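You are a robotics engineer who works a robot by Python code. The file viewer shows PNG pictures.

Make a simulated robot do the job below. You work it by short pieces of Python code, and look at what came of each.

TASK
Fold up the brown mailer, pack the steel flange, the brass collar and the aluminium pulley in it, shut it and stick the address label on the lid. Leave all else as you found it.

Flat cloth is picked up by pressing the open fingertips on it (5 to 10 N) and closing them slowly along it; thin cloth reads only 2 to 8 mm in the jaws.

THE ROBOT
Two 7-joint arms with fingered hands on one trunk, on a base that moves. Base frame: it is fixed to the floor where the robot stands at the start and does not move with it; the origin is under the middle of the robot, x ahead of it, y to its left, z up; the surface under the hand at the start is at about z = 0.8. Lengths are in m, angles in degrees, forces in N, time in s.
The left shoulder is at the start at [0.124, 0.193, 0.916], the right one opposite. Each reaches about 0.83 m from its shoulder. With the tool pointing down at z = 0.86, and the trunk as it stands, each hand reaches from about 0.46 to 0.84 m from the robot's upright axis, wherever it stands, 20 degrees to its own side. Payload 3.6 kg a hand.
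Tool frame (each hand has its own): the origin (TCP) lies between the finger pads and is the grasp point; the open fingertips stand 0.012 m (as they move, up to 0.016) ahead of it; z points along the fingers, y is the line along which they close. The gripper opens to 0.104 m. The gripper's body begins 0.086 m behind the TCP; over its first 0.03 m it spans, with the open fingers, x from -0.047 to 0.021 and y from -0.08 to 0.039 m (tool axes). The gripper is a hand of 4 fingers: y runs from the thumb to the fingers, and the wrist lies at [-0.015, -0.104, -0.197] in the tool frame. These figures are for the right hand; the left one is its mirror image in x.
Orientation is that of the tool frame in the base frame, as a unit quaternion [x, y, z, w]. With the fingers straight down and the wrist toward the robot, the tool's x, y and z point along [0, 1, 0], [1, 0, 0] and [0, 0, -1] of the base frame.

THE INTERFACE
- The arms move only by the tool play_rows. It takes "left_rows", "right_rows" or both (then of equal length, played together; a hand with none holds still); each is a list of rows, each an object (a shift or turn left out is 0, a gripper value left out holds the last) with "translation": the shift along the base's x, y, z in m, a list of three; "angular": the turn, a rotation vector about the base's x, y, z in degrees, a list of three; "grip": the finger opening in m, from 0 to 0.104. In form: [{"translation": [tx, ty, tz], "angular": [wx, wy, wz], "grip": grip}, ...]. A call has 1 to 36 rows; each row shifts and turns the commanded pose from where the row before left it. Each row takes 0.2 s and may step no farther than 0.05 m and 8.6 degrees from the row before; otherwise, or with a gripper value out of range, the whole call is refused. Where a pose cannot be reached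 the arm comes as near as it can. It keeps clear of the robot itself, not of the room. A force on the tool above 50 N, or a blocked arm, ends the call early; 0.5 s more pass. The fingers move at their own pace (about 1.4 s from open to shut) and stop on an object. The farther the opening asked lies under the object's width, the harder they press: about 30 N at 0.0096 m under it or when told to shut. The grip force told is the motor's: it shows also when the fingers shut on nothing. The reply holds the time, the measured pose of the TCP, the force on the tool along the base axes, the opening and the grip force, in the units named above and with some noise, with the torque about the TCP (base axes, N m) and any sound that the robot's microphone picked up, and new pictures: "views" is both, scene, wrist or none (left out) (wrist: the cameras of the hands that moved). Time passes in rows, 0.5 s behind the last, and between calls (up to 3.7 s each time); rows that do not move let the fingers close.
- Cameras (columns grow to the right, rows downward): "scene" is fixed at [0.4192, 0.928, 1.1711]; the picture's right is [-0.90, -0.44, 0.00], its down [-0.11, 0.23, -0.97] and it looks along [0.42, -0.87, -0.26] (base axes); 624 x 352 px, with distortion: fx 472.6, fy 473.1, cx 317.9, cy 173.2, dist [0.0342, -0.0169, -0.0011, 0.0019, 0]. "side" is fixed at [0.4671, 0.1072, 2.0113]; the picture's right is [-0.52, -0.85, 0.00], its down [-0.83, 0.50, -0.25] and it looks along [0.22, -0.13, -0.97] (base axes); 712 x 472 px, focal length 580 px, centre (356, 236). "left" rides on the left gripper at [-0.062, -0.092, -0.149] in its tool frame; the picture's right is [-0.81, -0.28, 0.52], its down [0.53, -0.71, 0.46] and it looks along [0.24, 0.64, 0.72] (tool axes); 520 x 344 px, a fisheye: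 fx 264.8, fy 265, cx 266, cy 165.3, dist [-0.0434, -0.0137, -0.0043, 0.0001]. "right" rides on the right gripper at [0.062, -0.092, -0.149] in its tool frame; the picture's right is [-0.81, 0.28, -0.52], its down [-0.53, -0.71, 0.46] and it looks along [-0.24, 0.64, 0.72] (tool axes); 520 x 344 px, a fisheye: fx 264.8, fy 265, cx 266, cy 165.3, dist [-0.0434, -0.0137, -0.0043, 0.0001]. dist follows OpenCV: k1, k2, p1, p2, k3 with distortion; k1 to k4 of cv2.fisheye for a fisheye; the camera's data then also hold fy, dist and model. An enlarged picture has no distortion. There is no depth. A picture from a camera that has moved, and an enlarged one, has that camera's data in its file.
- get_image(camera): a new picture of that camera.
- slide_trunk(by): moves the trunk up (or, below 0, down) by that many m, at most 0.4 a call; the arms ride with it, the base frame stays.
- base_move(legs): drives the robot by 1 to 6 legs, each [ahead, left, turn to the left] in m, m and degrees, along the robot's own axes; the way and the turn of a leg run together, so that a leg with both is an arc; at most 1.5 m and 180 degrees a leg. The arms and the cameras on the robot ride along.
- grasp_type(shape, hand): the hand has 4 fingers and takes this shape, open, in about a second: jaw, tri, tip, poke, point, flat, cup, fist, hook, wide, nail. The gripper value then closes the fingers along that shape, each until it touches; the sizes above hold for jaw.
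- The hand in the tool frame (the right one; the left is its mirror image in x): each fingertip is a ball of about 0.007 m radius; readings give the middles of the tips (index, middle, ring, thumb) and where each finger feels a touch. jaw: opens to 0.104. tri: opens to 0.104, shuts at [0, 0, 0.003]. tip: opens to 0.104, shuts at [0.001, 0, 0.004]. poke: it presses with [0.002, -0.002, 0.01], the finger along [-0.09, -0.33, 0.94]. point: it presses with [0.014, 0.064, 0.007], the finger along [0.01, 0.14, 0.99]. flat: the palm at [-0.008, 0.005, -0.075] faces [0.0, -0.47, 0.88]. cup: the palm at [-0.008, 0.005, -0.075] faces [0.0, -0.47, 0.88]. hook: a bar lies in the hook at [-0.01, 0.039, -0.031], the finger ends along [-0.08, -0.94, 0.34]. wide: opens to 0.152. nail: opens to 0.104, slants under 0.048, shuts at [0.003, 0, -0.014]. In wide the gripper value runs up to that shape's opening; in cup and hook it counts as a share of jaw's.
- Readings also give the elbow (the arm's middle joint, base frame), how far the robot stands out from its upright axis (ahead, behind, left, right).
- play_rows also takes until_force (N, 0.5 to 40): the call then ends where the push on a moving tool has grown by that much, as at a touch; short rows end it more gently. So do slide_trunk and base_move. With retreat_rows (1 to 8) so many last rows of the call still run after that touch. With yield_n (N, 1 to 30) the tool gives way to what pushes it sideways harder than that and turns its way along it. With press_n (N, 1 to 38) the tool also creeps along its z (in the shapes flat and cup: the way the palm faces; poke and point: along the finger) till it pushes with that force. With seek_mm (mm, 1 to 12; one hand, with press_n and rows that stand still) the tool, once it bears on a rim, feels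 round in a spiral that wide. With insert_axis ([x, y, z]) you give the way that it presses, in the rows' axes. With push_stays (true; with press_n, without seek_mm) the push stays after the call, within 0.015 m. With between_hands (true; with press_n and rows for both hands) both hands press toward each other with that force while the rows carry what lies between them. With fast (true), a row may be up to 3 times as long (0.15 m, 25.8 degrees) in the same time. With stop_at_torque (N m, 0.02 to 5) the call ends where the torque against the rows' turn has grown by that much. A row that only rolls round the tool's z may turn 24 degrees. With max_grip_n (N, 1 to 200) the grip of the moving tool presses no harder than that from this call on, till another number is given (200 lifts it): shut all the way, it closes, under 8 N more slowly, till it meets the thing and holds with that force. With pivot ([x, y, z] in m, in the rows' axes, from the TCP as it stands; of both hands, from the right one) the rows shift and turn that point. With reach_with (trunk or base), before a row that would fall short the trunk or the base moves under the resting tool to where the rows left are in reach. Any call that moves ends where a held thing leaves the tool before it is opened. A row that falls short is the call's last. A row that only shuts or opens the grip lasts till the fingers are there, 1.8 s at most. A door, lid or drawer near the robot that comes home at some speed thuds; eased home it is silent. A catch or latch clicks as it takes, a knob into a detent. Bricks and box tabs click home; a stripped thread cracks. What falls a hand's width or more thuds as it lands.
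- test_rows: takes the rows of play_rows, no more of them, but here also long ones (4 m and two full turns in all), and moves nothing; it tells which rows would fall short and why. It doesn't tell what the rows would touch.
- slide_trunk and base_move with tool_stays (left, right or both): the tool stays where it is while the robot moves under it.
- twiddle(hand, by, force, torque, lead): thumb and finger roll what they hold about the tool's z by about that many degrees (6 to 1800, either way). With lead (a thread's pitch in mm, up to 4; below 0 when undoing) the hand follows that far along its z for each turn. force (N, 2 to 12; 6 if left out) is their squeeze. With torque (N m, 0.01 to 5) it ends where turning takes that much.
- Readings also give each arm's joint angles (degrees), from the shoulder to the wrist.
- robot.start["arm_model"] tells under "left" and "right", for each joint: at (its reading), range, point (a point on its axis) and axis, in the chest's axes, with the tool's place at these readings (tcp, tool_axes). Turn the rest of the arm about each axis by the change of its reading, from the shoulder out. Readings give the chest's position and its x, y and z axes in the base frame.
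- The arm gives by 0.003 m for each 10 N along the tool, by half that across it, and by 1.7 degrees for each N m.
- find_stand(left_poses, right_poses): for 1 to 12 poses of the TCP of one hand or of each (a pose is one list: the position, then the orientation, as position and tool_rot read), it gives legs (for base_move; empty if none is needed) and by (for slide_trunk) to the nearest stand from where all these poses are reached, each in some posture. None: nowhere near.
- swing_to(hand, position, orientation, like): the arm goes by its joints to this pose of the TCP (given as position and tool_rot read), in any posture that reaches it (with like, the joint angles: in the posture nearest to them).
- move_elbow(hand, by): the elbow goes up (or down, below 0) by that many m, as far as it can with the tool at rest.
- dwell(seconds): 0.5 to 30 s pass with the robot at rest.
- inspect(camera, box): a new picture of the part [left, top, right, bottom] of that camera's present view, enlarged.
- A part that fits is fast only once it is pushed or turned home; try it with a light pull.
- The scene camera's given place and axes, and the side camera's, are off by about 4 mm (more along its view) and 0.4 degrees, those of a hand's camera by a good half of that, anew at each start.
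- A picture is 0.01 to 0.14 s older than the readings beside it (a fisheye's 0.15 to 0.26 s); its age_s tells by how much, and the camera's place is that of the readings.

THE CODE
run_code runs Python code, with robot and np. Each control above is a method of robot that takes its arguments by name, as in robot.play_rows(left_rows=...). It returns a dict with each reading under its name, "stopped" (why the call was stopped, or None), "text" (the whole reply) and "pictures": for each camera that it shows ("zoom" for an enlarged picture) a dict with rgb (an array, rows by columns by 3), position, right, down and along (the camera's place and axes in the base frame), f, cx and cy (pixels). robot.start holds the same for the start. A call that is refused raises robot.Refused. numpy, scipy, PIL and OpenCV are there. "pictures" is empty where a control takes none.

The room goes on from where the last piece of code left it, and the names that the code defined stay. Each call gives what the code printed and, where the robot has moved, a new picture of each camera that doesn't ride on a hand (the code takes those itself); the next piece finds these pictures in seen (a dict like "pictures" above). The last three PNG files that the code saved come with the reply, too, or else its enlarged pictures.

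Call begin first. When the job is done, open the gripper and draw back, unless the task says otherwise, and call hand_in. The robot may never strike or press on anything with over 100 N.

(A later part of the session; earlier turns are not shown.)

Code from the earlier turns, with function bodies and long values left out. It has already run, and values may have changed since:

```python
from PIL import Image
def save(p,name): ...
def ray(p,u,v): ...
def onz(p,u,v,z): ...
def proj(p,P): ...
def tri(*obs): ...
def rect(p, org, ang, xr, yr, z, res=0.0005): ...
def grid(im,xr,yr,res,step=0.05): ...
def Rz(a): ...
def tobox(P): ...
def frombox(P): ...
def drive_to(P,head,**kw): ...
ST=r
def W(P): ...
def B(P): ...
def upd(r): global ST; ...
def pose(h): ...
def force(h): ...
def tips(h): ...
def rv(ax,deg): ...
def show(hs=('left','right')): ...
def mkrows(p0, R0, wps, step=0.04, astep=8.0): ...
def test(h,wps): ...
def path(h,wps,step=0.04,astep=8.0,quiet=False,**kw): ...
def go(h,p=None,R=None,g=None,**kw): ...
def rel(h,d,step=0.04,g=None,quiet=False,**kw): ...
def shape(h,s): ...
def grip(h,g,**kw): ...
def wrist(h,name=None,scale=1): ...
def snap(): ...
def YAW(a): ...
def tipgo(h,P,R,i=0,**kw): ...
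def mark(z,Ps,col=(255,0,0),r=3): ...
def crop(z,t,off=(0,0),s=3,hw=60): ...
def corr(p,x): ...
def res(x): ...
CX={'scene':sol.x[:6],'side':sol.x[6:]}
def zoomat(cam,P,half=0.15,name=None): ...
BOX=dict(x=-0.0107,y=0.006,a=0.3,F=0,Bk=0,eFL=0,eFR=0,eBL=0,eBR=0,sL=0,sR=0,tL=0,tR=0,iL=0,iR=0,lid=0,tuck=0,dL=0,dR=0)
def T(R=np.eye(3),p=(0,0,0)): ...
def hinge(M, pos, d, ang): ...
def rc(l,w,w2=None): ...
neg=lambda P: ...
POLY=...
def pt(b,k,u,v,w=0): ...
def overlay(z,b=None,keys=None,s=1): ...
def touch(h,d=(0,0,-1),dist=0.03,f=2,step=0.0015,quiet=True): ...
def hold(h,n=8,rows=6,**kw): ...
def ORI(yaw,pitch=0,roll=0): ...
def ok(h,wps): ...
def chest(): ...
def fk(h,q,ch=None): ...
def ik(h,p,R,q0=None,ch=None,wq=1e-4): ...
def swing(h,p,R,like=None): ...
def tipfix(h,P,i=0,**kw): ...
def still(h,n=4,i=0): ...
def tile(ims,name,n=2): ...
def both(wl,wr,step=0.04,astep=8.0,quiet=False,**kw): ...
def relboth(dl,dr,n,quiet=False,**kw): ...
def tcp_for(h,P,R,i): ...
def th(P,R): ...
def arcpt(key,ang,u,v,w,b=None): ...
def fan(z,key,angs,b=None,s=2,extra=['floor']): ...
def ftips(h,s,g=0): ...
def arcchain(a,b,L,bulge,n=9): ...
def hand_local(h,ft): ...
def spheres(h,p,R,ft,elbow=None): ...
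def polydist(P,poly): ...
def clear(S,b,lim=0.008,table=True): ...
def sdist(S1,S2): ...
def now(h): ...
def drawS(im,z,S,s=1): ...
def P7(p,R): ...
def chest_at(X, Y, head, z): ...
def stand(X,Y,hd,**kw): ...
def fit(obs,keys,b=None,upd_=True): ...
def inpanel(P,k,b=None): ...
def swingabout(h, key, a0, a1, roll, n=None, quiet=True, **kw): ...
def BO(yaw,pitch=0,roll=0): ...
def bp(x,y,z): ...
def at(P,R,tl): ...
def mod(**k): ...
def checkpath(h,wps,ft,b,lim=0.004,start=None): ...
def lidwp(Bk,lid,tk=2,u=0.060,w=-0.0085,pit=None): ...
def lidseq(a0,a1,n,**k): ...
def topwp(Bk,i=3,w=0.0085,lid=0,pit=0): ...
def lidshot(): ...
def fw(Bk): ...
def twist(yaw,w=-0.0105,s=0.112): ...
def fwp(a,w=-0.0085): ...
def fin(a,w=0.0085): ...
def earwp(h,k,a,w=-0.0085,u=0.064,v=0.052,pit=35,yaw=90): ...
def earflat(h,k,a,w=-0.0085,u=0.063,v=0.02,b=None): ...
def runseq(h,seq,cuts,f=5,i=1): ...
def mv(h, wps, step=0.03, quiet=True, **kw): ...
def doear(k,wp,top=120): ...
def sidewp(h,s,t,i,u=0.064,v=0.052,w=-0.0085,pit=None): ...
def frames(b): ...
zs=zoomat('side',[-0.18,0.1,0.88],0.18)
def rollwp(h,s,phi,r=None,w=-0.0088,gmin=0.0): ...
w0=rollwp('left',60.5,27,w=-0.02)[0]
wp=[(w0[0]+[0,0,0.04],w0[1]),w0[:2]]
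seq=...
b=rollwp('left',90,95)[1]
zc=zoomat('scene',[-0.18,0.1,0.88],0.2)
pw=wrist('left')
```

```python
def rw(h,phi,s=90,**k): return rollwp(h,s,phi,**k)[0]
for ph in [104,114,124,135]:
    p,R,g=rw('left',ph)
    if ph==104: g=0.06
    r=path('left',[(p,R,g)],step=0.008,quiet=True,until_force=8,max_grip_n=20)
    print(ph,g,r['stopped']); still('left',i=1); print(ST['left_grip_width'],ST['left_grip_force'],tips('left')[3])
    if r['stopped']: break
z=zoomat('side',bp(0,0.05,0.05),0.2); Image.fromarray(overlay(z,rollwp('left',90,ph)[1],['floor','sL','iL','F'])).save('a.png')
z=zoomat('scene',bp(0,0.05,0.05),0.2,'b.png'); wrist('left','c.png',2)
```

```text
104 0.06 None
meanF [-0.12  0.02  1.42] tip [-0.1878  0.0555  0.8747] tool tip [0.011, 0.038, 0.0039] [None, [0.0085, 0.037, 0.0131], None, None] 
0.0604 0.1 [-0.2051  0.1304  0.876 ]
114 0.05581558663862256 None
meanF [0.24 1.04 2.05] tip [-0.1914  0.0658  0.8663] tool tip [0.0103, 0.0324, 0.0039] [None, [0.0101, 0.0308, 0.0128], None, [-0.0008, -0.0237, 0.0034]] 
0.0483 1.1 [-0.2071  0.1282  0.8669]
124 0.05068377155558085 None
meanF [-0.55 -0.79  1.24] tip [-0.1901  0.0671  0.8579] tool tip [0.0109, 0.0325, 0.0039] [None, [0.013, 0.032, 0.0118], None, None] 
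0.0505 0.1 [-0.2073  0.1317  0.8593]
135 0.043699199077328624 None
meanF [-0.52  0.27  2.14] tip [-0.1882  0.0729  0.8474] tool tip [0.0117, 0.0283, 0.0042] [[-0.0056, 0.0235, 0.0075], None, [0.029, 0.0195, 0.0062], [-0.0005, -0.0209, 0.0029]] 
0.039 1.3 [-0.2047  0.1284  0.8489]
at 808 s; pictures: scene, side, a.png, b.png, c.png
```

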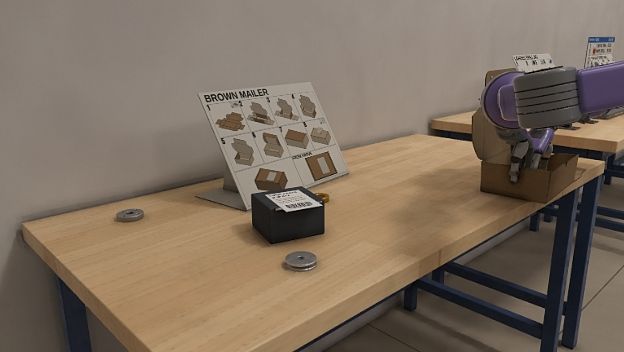

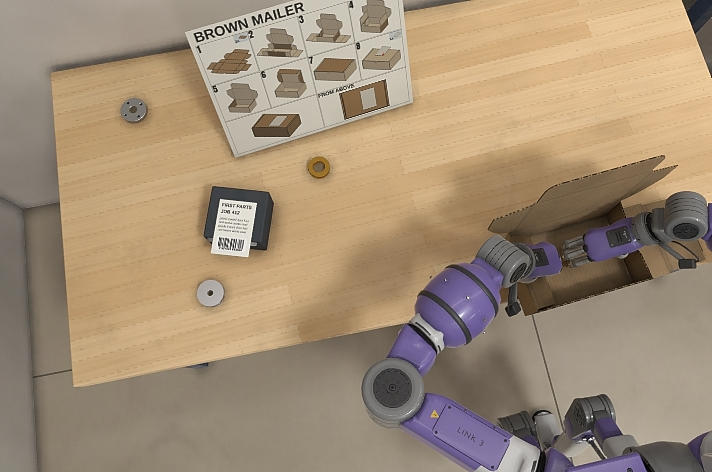

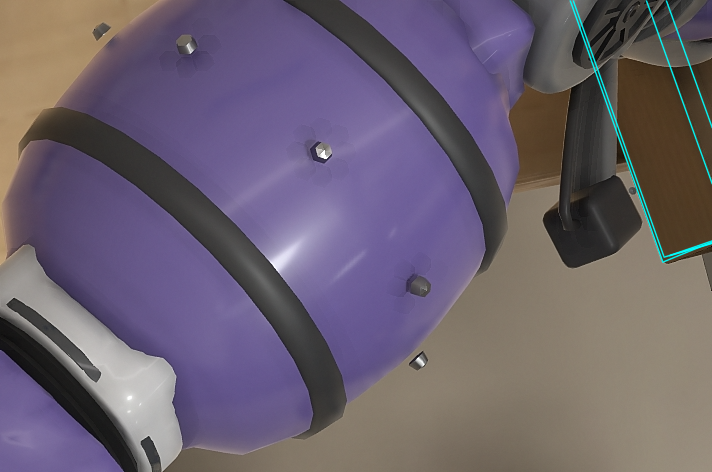

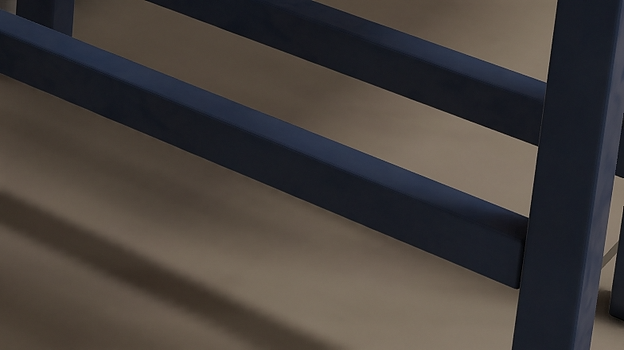

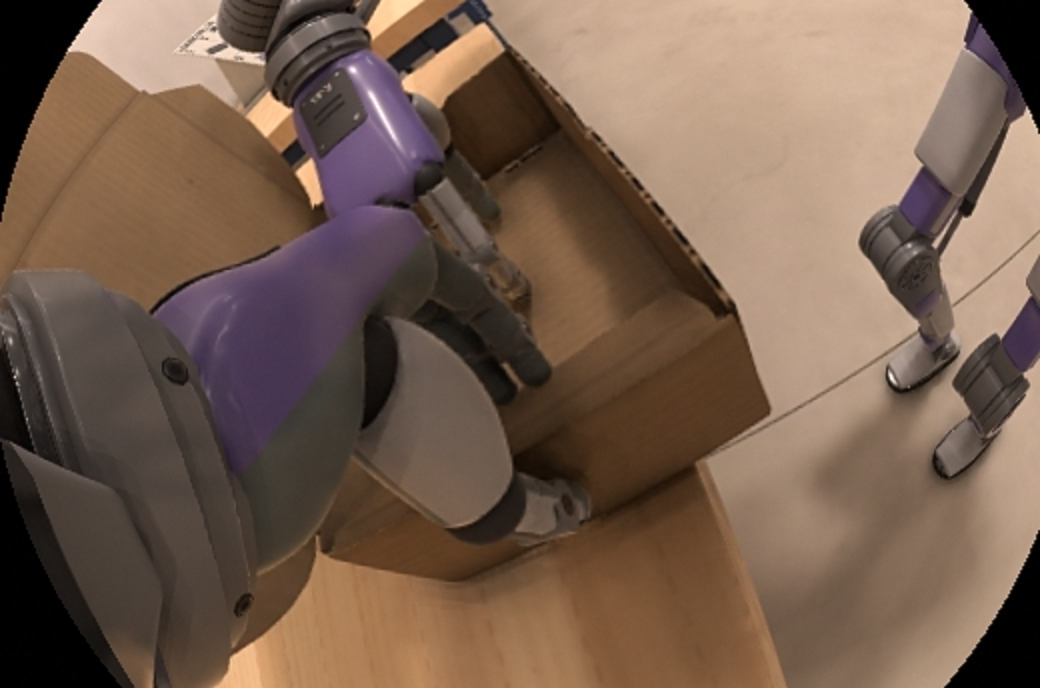

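```python
for ph in [146,157,168,178]:
    p,R,g=rw('left',ph)
    r=path('left',[(p,R,g)],step=0.008,quiet=True,until_force=8,max_grip_n=15)
    print(ph,g,r['stopped'],[ (k,r[k]) for k in r if 'sound' in k]); still('left',i=1); print(ST['left_grip_width'],ST['left_grip_force'],tips('left')[3])
    if r['stopped']: break
print(r['text'])
z=zoomat('scene',bp(0,0.05,0.85),0.2,'b.png'); wrist('left','c.png',2); wrist('right','a.png',2)
```

```text
146 0.035702530134798294 None []
meanF [ 1.3  -1.45  1.35] tip [-0.1915  0.0821  0.8438] tool tip [0.0109, 0.0265, 0.0037] [[-0.0054, 0.0215, 0.0074], [0.0112, 0.0206, 0.0074], None, None] stopped in row 4 (left hand): the held thing left the tool; the commanded pose is now the measured one
0.0375 0.1 [-0.207   0.1331  0.844 ]
157 0.027089975554960163 None []
meanF [-0.22  0.15  1.04] tip [-0.1923  0.0905  0.8396] tool tip [0.0111, 0.0204, 0.0039] [[-0.0059, 0.0156, 0.0065], [0.0113, 0.0153, 0.0072], None, [0.0, -0.0134, 0.0019]] 
0.0273 1.2 [-0.2071  0.1301  0.841 ]
168 0.018587460045709936 None []
meanF [-1.01 -2.85  4.18] tip [-0.1929  0.0972  0.8387] tool tip [0.0106, 0.0179, 0.0028] [[-0.0053, 0.0136, 0.0053], [0.0105, 0.014, 0.0048], [0.0274, 0.0119, 0.0011], [-0.0009, -0.0088, 0.0029]] 
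0.024 15.3 [-0.207   0.1273  0.8395]
178 0.010469815119488093 stopped in row 1 (left hand): the force on the tool changed by as much as was asked; the commanded pose now lies on the row's line, as far along as the tool got []
meanF [-1.38 -1.69  3.86] tip [-0.1947  0.0967  0.8387] tool tip [0.0096, 0.0179, 0.0033] [[-0.0071, 0.0146, 0.005], [0.0102, 0.0144, 0.0049], [0.026, 0.0119, 0.001], [-0.0011, -0.0086, 0.0016]] 
0.0233 15.1 [-0.2081  0.127   0.8402]
t: 815.4
left_position: [0.4716, -0.2901, 0.8419]
left_tool_rot: [0.99, -0.139, 0.003, 0.004]
left_contact_force: [-2.2, -2.8, 3.3]
left_torque: [-0.08, -0.01, -0.01]
left_grip_width: 0.0237
left_grip_force: 15.0
left_shape: jaw
left_fingertips: [[-0.0059, 0.0181, 0.0029], [0.0093, 0.0187, 0.0028], [0.0271, 0.0188, -0.0006], [-0.0014, -0.0137, 0.0008]]
left_touch: [[-0.0074, 0.014, 0.0046], [0.0104, 0.0139, 0.0048], [0.026, 0.0119, 0.001], [-0.0013, -0.0089, 0.0]]
left_joint angles: [103.3, 55.6, -87.6, 111.9, 99.4, -51.5, -39.6]
left_elbow: [0.4191, 0.0793, 1.0818]
right_position: [0.4332, -0.444, 0.8153]
right_tool_rot: [0.178, 0.984, 0.002, 0.0]
right_contact_force: [0.0, -0.4, 16.2]
right_still pressing with: 18
right_torque: [-0.11, 0.11, 0.01]
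right_grip_width: 0.057
right_grip_force: 0.5
right_shape: jaw
right_fingertips: [[0.006, 0.0362, 0.0046], [-0.0114, 0.0364, 0.0029], [-0.0281, 0.0381, 0.0001], [0.0011, -0.0371, 0.0017]]
right_touch: [[0.01, 0.0375, 0.0111], [-0.0078, 0.0365, 0.0111], -, [0.0049, -0.0408, 0.0107]]
right_joint angles: [94.7, 45.2, -80.4, 105.7, 91.3, -54.6, -36.0]
right_elbow: [0.179, -0.716, 1.0403]
left joints allow a turn about the tool's z of: [160.0, -170.0]
trunk travel left (down, up): [-0.371, 0.165]
robot x, y, heading: [0.0283, -0.2466, -18.6]
stands out: [0.514, 0.268, 0.499, 0.462]
chest position: [0.0788, -0.267, 1.1481]
chest axes: [[0.8178, -0.2779, -0.504], [0.3219, 0.9468, 0.0001], [0.4771, -0.1624, 0.8637]]
stopped in row 1 (left hand): the force on the tool changed by as much as was asked; the commanded pose now lies on the row's line, as far along as the tool got
at 816 s; pictures: scene, side, b.png, c.png, a.png
```

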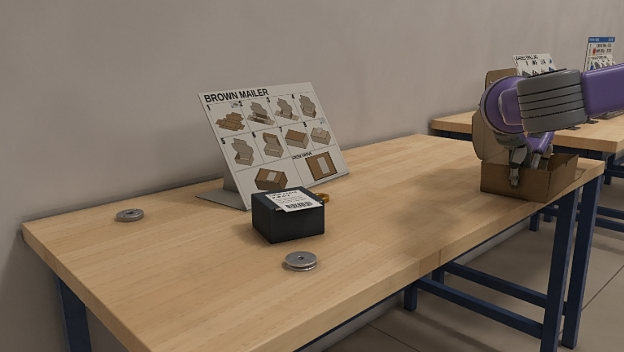

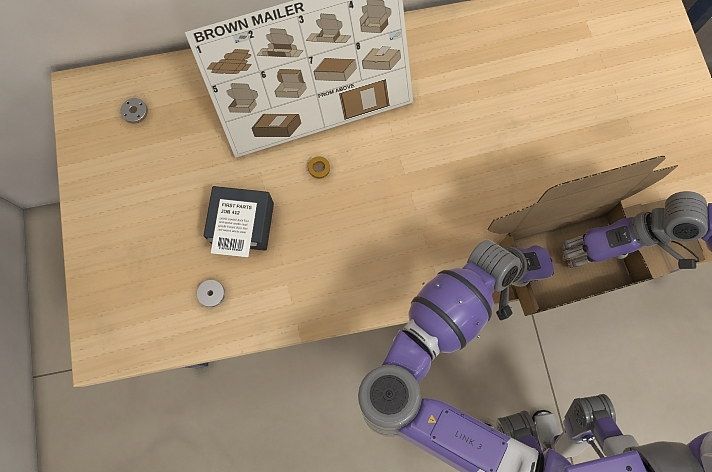

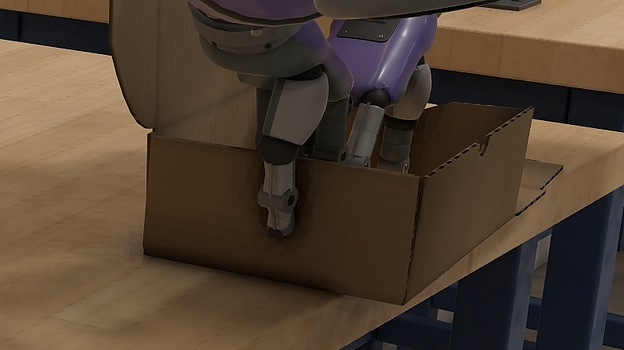

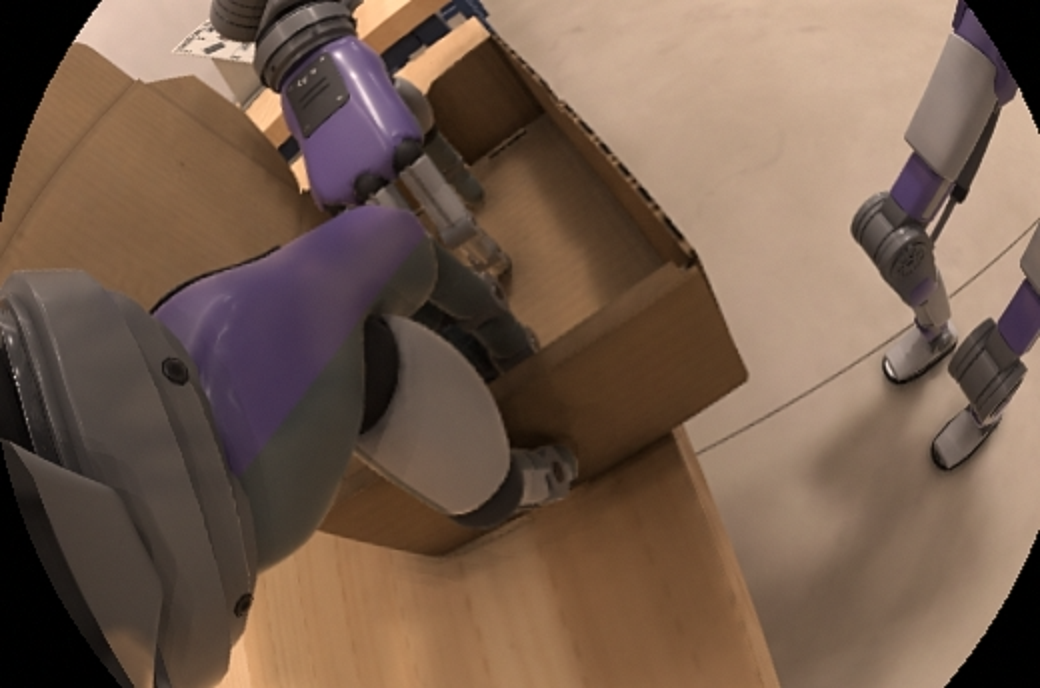

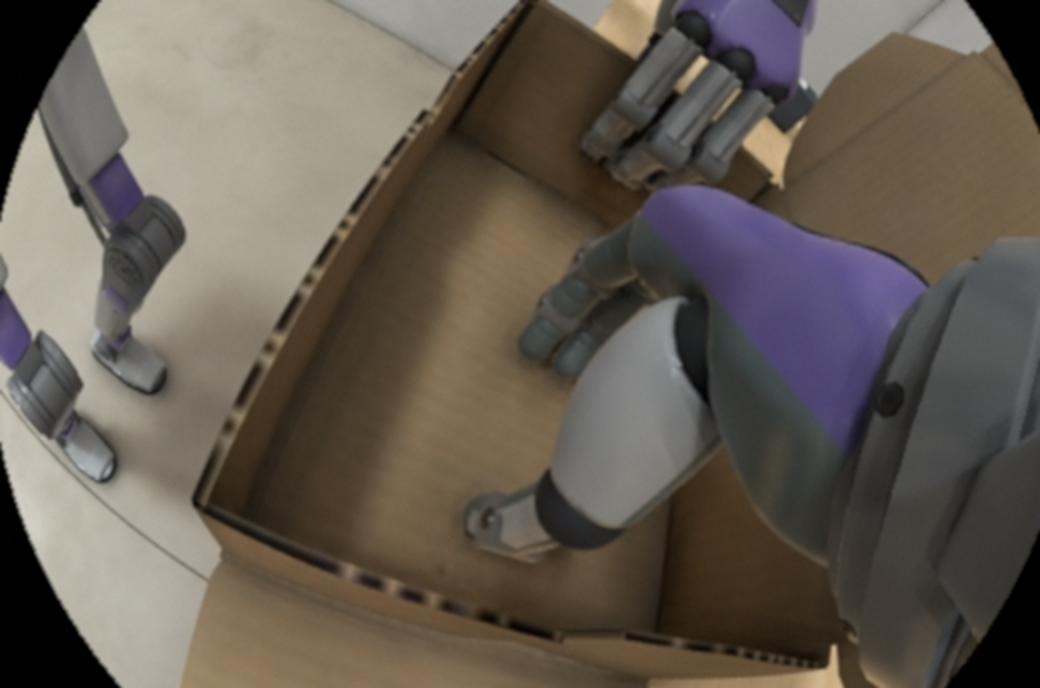

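```python
z=robot.inspect(camera='right',box=[200,0,420,146])['pictures']['zoom']; save(z,'a.png'); zr=z
z=robot.inspect(camera='left',box=[200,90,420,236])['pictures']['zoom']; save(z,'b.png'); zl=z
z=zoomat('side',bp(0,0.07,0.85),0.13,'c.png')
```

```text
at 816 s; pictures: a.png, b.png, c.png
```

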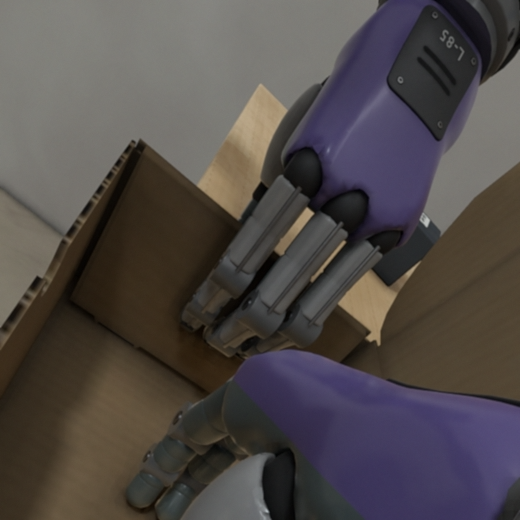

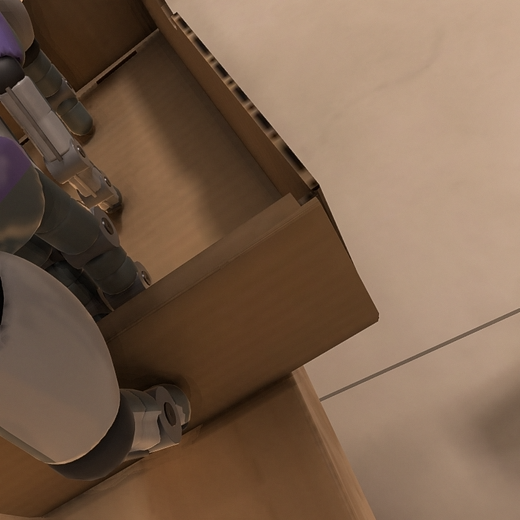

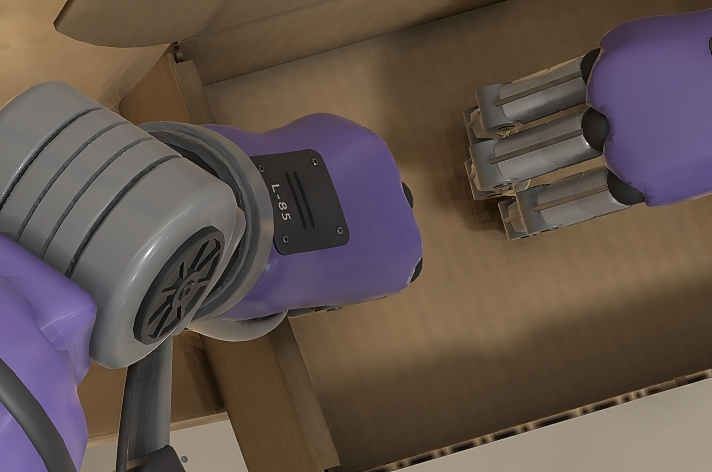

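```python
b=mod(sL=90,tL=90,iL=75)
zs=zoomat('scene',bp(0,0.05,0.85),0.14)
Image.fromarray(overlay(zs,b,['sL','F','Bk','floor'],2)).save('a.png')
print(list(CX.keys()))
zr2=corr(zr,CX['right']) if 'right' in CX else zr
Image.fromarray(overlay(zr2,b,['iL','F','floor'],2)).save('b.png')
zd=zoomat('side',bp(0,0.03,0.85),0.2)
Image.fromarray(overlay(zd,b,['sL','tL','F','Bk'],2)).save('c.png')
```

```text
['scene', 'side']
at 816 s; pictures: a.png, b.png, c.png
```

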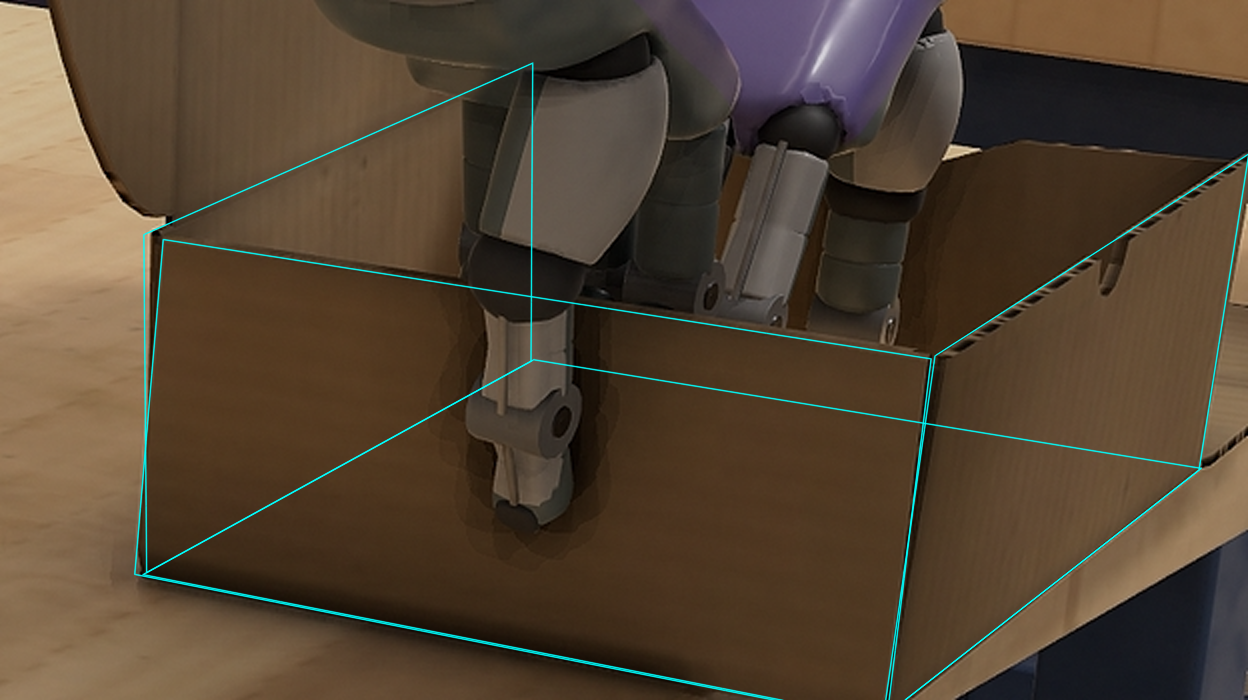

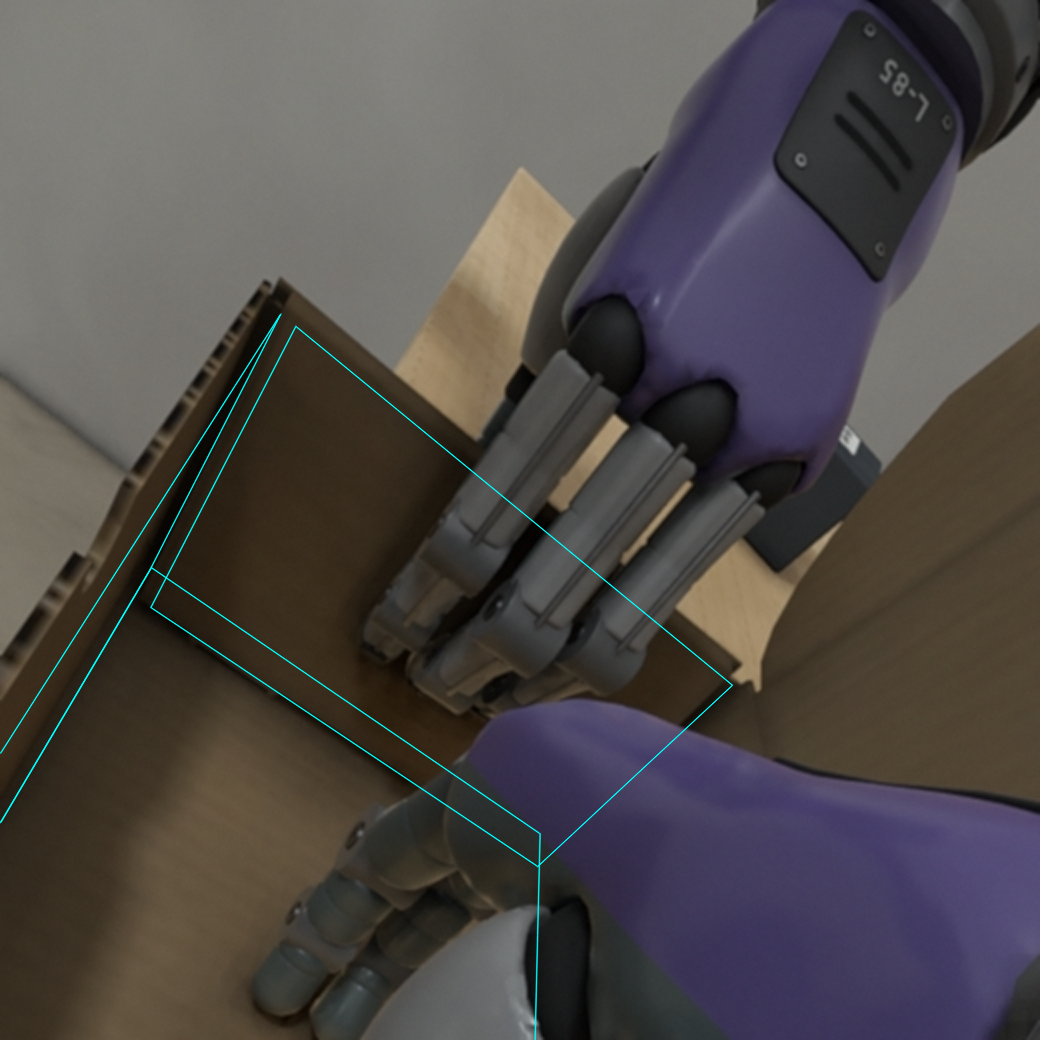

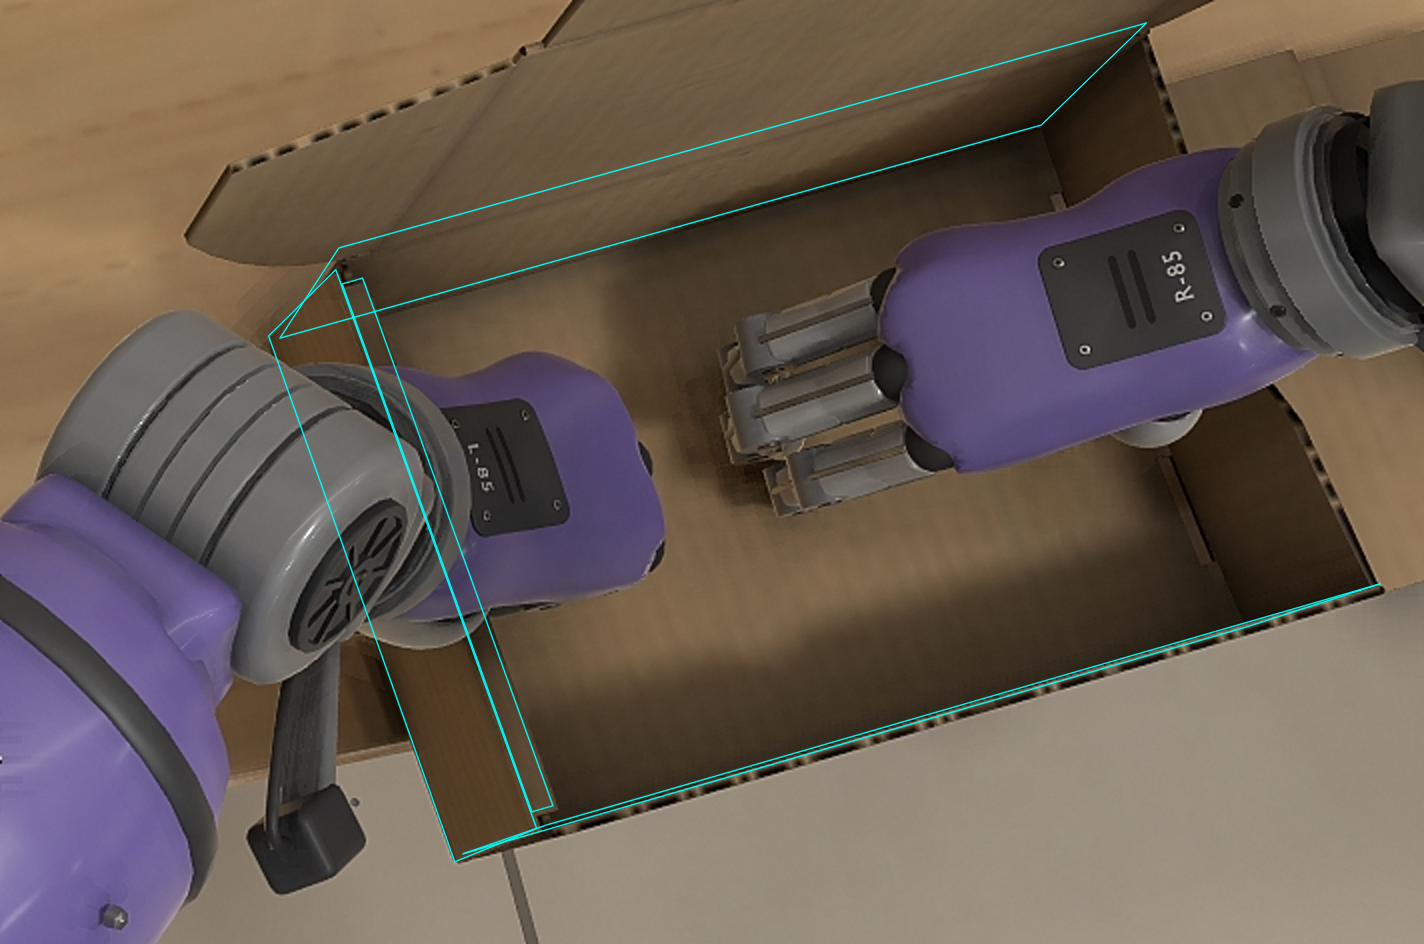

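```python
def snd(r): return [l for l in r['text'].split('\n') if 'sound' in l or 'heard' in l or 'click' in l or 'thud' in l]
p,R=pose('left')
r=path('left',[(p+[0,0.001,0.002],R)],quiet=True); still('left',i=1)
for n in [22,30]:
    r=upd(robot.play_rows(left_rows=[{'grip':0.0},{},{},{}],max_grip_n=n)); print(n,ST['left_grip_width'],ST['left_grip_force'],force('left'),snd(r),r['stopped'])
    if ST['left_grip_width']<0.014: break
still('left',i=1)
```

```text
meanF [ 1.57 -3.91  0.31] tip [-0.1948  0.0964  0.8374] tool tip [0.0096, 0.0179, 0.0033] [[-0.0061, 0.0136, 0.005], [0.0092, 0.0137, 0.0044], [0.0268, 0.0119, 0.0011], [-0.0016, -0.0099, 0.0019]] 
22 0.0198 21.7 [ 0.964  -4.0163  0.2   ] [] None
30 0.0146 30.4 [-0.8433  5.9824  0.4   ] [] None
meanF [ 1.27  4.34 -0.09] tip [-0.1931  0.108   0.8394] tool tip [0.0104, 0.0103, 0.0017] [[-0.0102, 0.0058, 0.0031], [0.0105, 0.0044, 0.0017], [0.027, 0.0053, -0.0022], [-0.0011, -0.0038, 0.0007]]
at 821 s; pictures: scene, side
```

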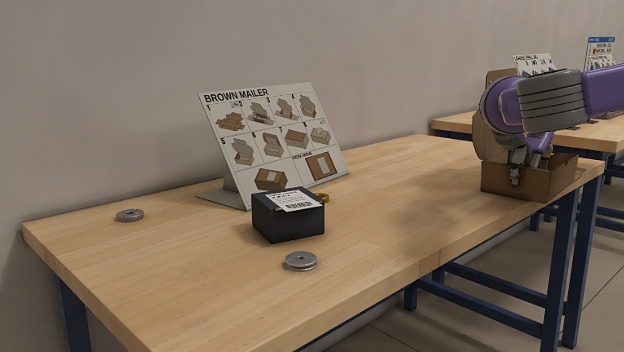

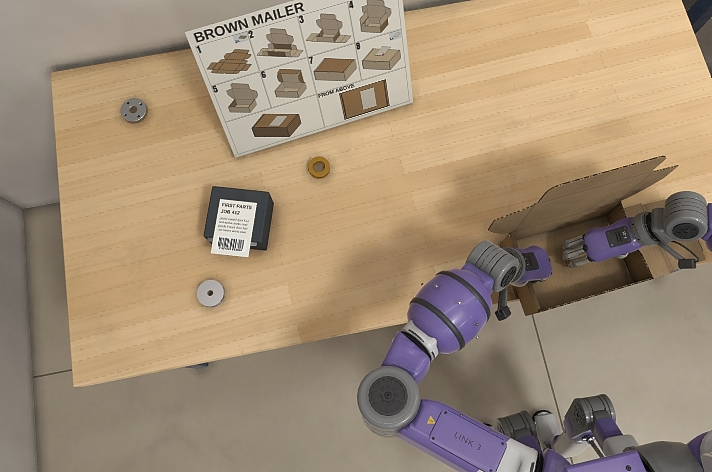

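```python
print(r['text'][-900:]); print([k for k in r])
p,R=pose('left')
r=path('left',[(p+[0,0.002,0.0],R)],quiet=True); print(snd(r)); still('left',i=1); print(ST['left_grip_width'],ST['left_grip_force'],tips('left'))
z=robot.inspect(camera='right',box=[220,20,340,140])['pictures']['zoom']; Image.fromarray(z['rgb']).resize((1040,1040),Image.BICUBIC).save('a.png')
```

```text
ool_rot: [0.177, 0.984, 0.002, 0.0]
right_contact_force: [-0.5, -1.3, 17.5]
right_mean force: [-0.33, -0.36, 17.34]
right_still pressing with: 18
right_torque: [-0.09, 0.16, 0.0]
right_grip_width: 0.057
right_grip_force: 0.5
right_shape: jaw
right_fingertips: [[0.0061, 0.0352, 0.0042], [-0.0108, 0.0356, 0.0031], [-0.0281, 0.0381, 0.0001], [0.0007, -0.0378, 0.0031]]
right_touch: [[0.01, 0.0369, 0.0104], [-0.0079, 0.0342, 0.0112], -, [0.0047, -0.0412, 0.0104]]
right_joint angles: [94.7, 45.2, -80.3, 105.7, 91.4, -54.6, -36.1]
right_elbow: [0.1792, -0.7163, 1.0369]
left joints allow a turn about the tool's z of: [160.0, -170.0]
trunk travel left (down, up): [-0.371, 0.165]
robot x, y, heading: [0.0283, -0.2466, -18.6]
stands out: [0.515, 0.268, 0.5, 0.462]
chest position: [0.0792, -0.2665, 1.1481]
chest axes: [[0.8176, -0.2782, -0.5041], [0.3218, 0.9468, -0.0004], [0.4774, -0.1619, 0.8636]]
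['stopped', 'text', 't', 'left_position', 'left_tool_rot', 'left_contact_force', 'left_mean force', 'left_torque', 'left_grip_width', 'left_grip_force', 'left_shape', 'left_fingertips', 'left_touch', 'left_joint angles', 'left_elbow', 'right_position', 'right_tool_rot', 'right_contact_force', 'right_mean force', 'right_still pressing with', 'right_torque', 'right_grip_width', 'right_grip_force', 'right_shape', 'right_fingertips', 'right_touch', 'right_joint angles', 'right_elbow', "left joints allow a turn about the tool's z of", 'trunk travel left (down, up)', 'robot x, y, heading', 'stands out', 'chest position', 'chest axes', 'pictures']
[]
meanF [1.99 1.1  0.29] tip [-0.194   0.1097  0.8379] tool tip [0.0109, 0.0104, 0.0027] [[-0.0078, 0.0056, 0.0032], [0.011, 0.0054, 0.0023], [0.0268, 0.0042, -0.0006], [-0.0006, -0.0042, 0.001]] 
0.0098 30.0 [[-0.2128  0.1088  0.8372]
 [-0.194   0.1097  0.8379]
 [-0.1776  0.1115  0.8413]
 [-0.2075  0.1273  0.8395]]
at 822 s; pictures: scene, side, a.png
```

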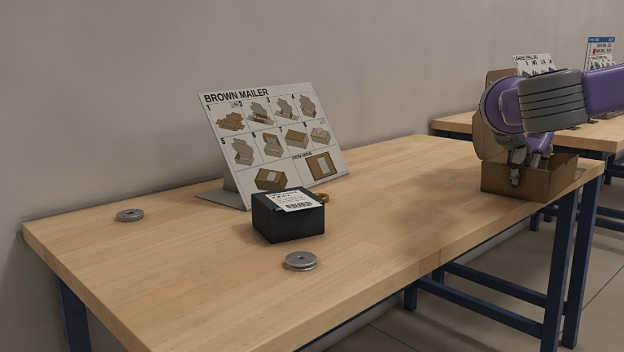

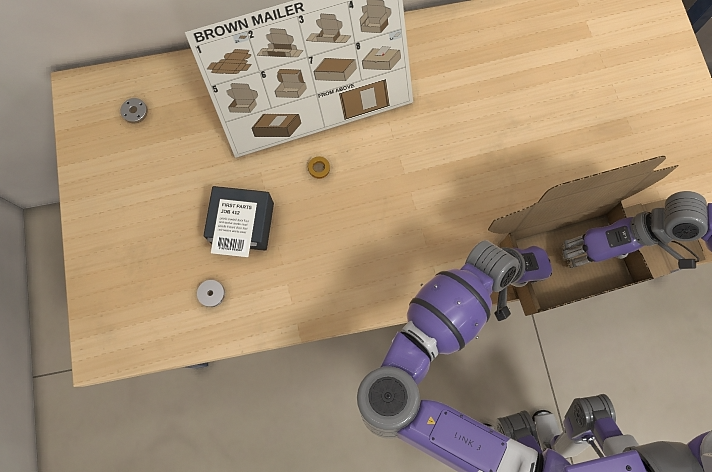

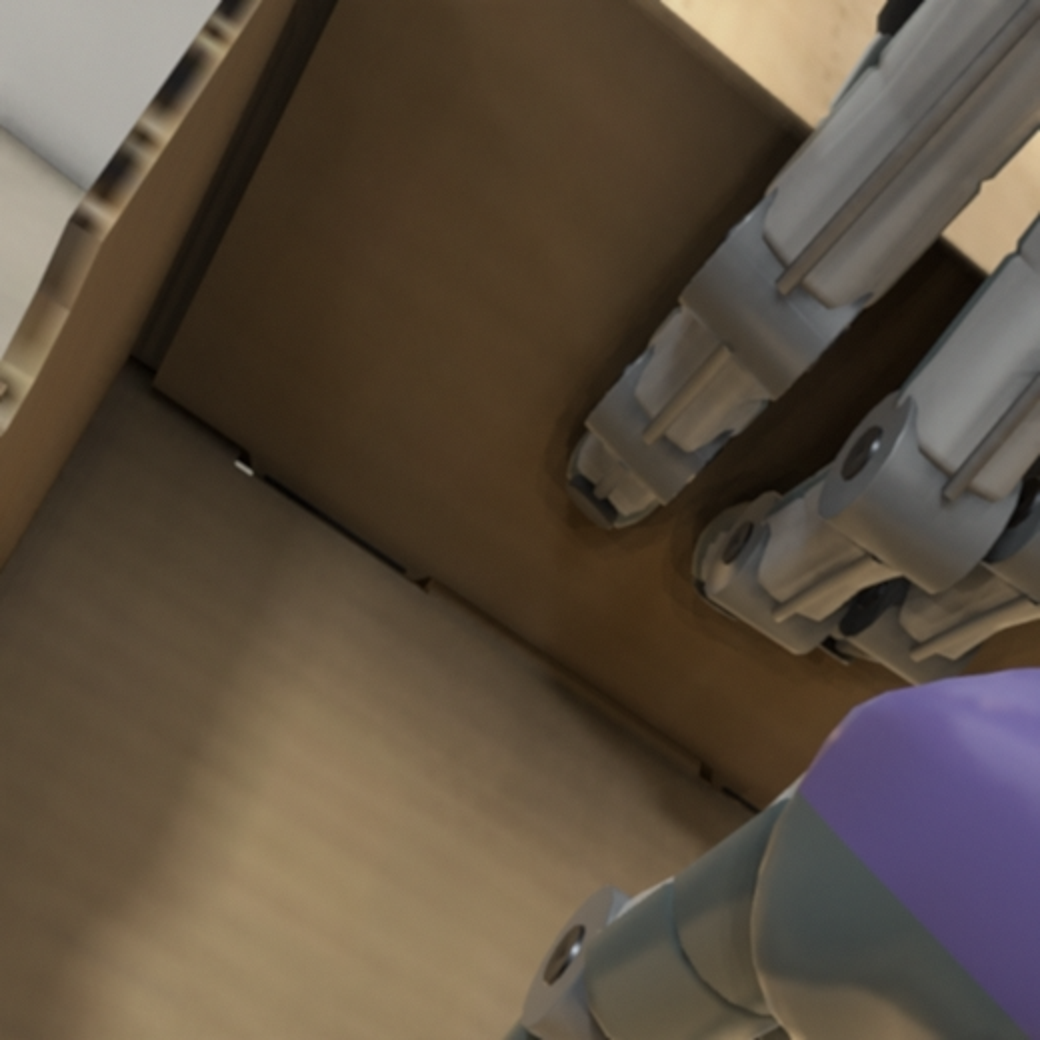

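```python
STDK=set(r.keys())
_upd0=upd
def upd(r):
    ex={k:r[k] for k in r if k not in STDK and not k.startswith(('left_','right_','left ','right ')) }
    if ex: print('EXTRA',ex)
    s=snd(r)
    if s: print('SOUND',s)
    return _upd0(r)
grip('left',0.02); still('left',i=1)
grip('left',0.045); still('left',i=1)
z=robot.inspect(camera='right',box=[220,20,340,140])['pictures']['zoom']; Image.fromarray(z['rgb']).resize((1040,1040),Image.BICUBIC).save('a.png')
```

```text
EXTRA {'heard': 'click, click'}
SOUND ['heard: click, click']
left w 0.0198 gf 0.0 [[-0.0076, 0.0166, 0.0034], [0.0108, 0.016, 0.004], [0.0284, 0.0161, -0.0001], [-0.0001, -0.0164, 0.0015]]
meanF [ 0.   -0.13 -0.02] tip [-0.1922  0.1024  0.8368] tool tip [0.0121, 0.0176, 0.0041] None 
left w 0.0441 gf 0.0 [[-0.0058, 0.0289, 0.0037], [0.0116, 0.0301, 0.0042], [0.0281, 0.0297, 0.0007], [-0.0001, -0.0315, 0.0024]]
meanF [ 0.07  0.03 -0.02] tip [-0.1917  0.0899  0.8366] tool tip [0.0116, 0.0301, 0.0042] None
at 826 s; pictures: scene, side, a.png
```

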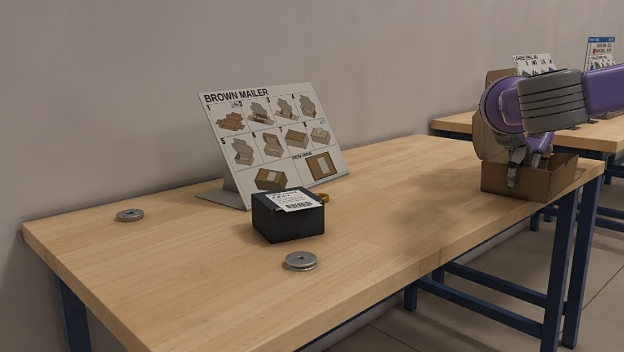

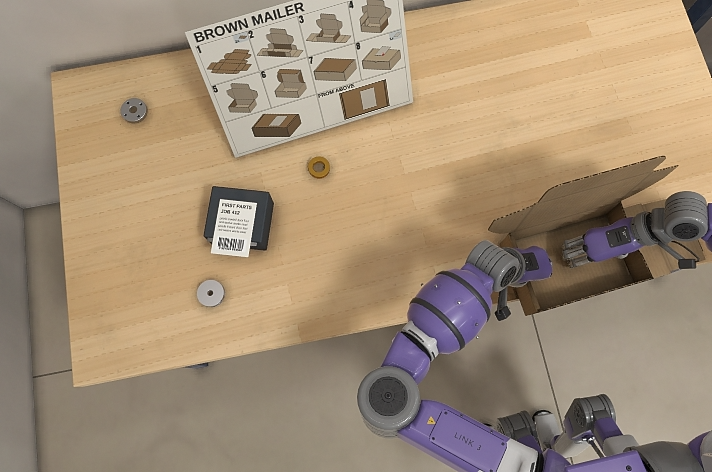

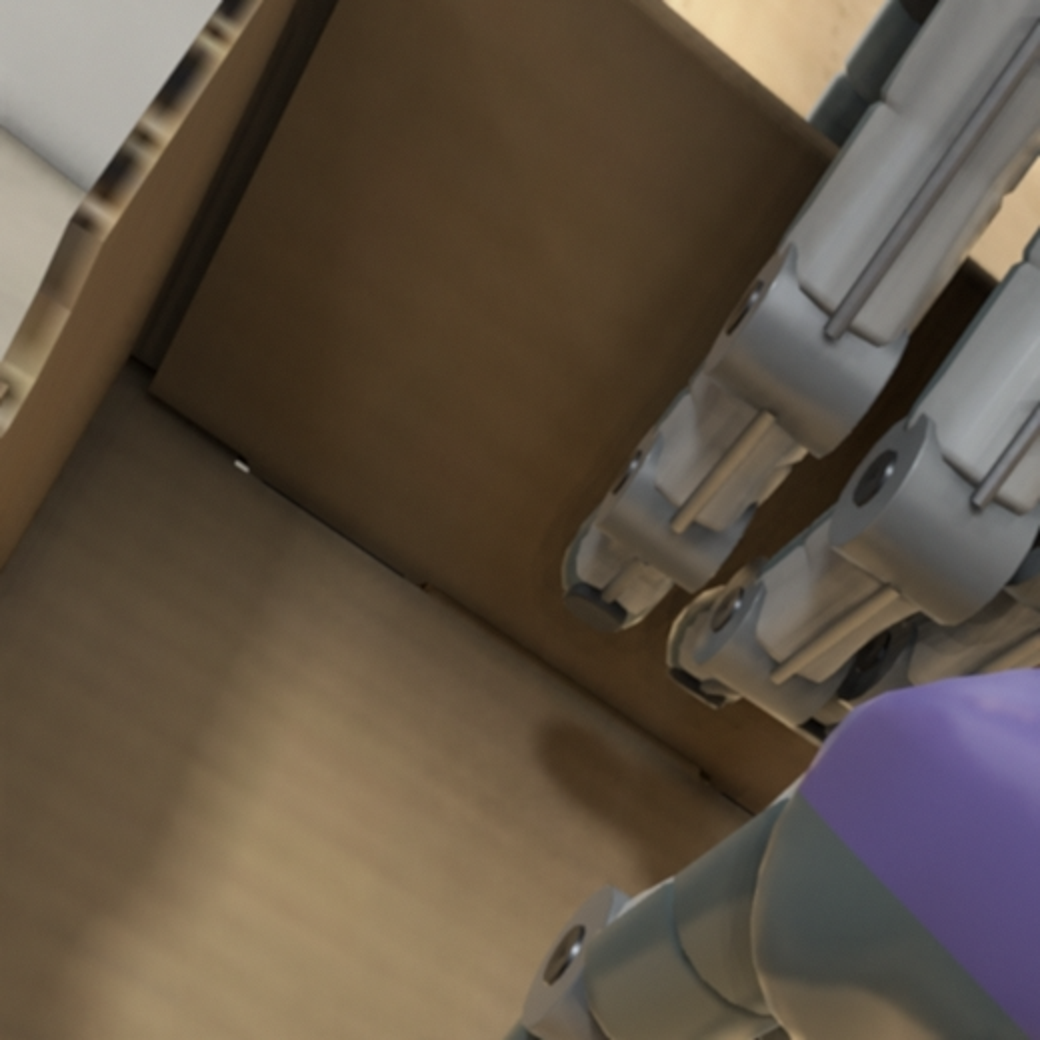

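```python
BOX.update(sL=90,tL=90,iL=90,F=90,Bk=86)
p,R=pose('right'); print('clear',checkpath('right',[(p+[0,0,0.12],R)],ftips('right','jaw',0.06),BOX))
r=path('right',[(p+[0,0,0.02],R)],step=0.01,quiet=True)
r=path('right',[(p+[0,0,0.12],R)],step=0.02,until_force=4)
grip('left',0.0,max_grip_n=20); still('left',i=1)
p,R=pose('left'); c=np.array([BOX['x'],BOX['y'],p[2]])
wps=[(c+rv('z',-d)@(p-c)+[0,0,0.0005],rv('z',-d)@R) for d in [2,4,6,8,10.3]]
print(ok('left',wps))
r=path('left',wps,step=0.004,astep=1.5,until_force=6); still('left',i=1)
BOX['a']-=10.3
zd=zoomat('side',bp(0,-0.08,0.85),0.28)
Image.fromarray(overlay(zd,BOX,['sL','tL','F','Bk','sR','iR','lid'],2)).save('c.png')
```

```text
clear
clear True
t 831.9 stopped None
  right jaw p [-0.1889 -0.0431  0.9348] y [-0.  1.  0.] z [-0.  0. -1.] F [-0.2  0.2 -0.8] w 0.0591 gf 0.2 q [106.0, 46.4, -73.3, 111.1, 99.7, -65.9, -28.0]
  >> right joints allow a turn about the tool's z of: [170.0, -160.0]
left w 0.0027 gf 19.6 [[-0.0121, 0.0051, 0.0036], [0.0108, 0.0063, 0.0029], [0.0269, 0.005, 0.0], [-0.0031, -0.0131, 0.0032]]
meanF [ 0.17 -0.22  0.52] tip [-0.1939  0.1127  0.839 ] tool tip [0.0108, 0.0063, 0.0029] [[-0.001, 0.0023, 0.0042], [0.0112, 0.0018, 0.0024], [0.0265, 0.0004, 0.0003], [0.0023, -0.0078, 0.0016]] 
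every row is in reach
True
t 838.3 stopped None
  left jaw p [-0.1838  0.1189  0.8424] y [-0.09 -1.   -0.  ] z [ 0.01  0.   -1.  ] F [ 0.6  0.5 -1. ] w 0.0039 gf 19.8 q [103.0, 50.7, -85.1, 102.3, 106.9, -59.7, -55.0]
  >> left_touch: [[-0.0035, 0.0025, 0.0039], [0.0105, 0.0007, 0.0035], [0.0261, -0.0018, 0.0], [0.0005, -0.0069, 0.0022]] | left joints allow a turn about the tool's z of: [130.0, -170.0]
meanF [ 0.27 -0.03  0.01] tip [-0.1745  0.112   0.8389] tool tip [0.0102, 0.006, 0.0031] [[-0.0078, 0.0029, 0.0033], [0.0097, 0.0013, 0.0028], [0.0269, 0.0005, -0.0007], [-0.0015, -0.0072, 0.0022]]
at 840 s; pictures: scene, side, c.png
```

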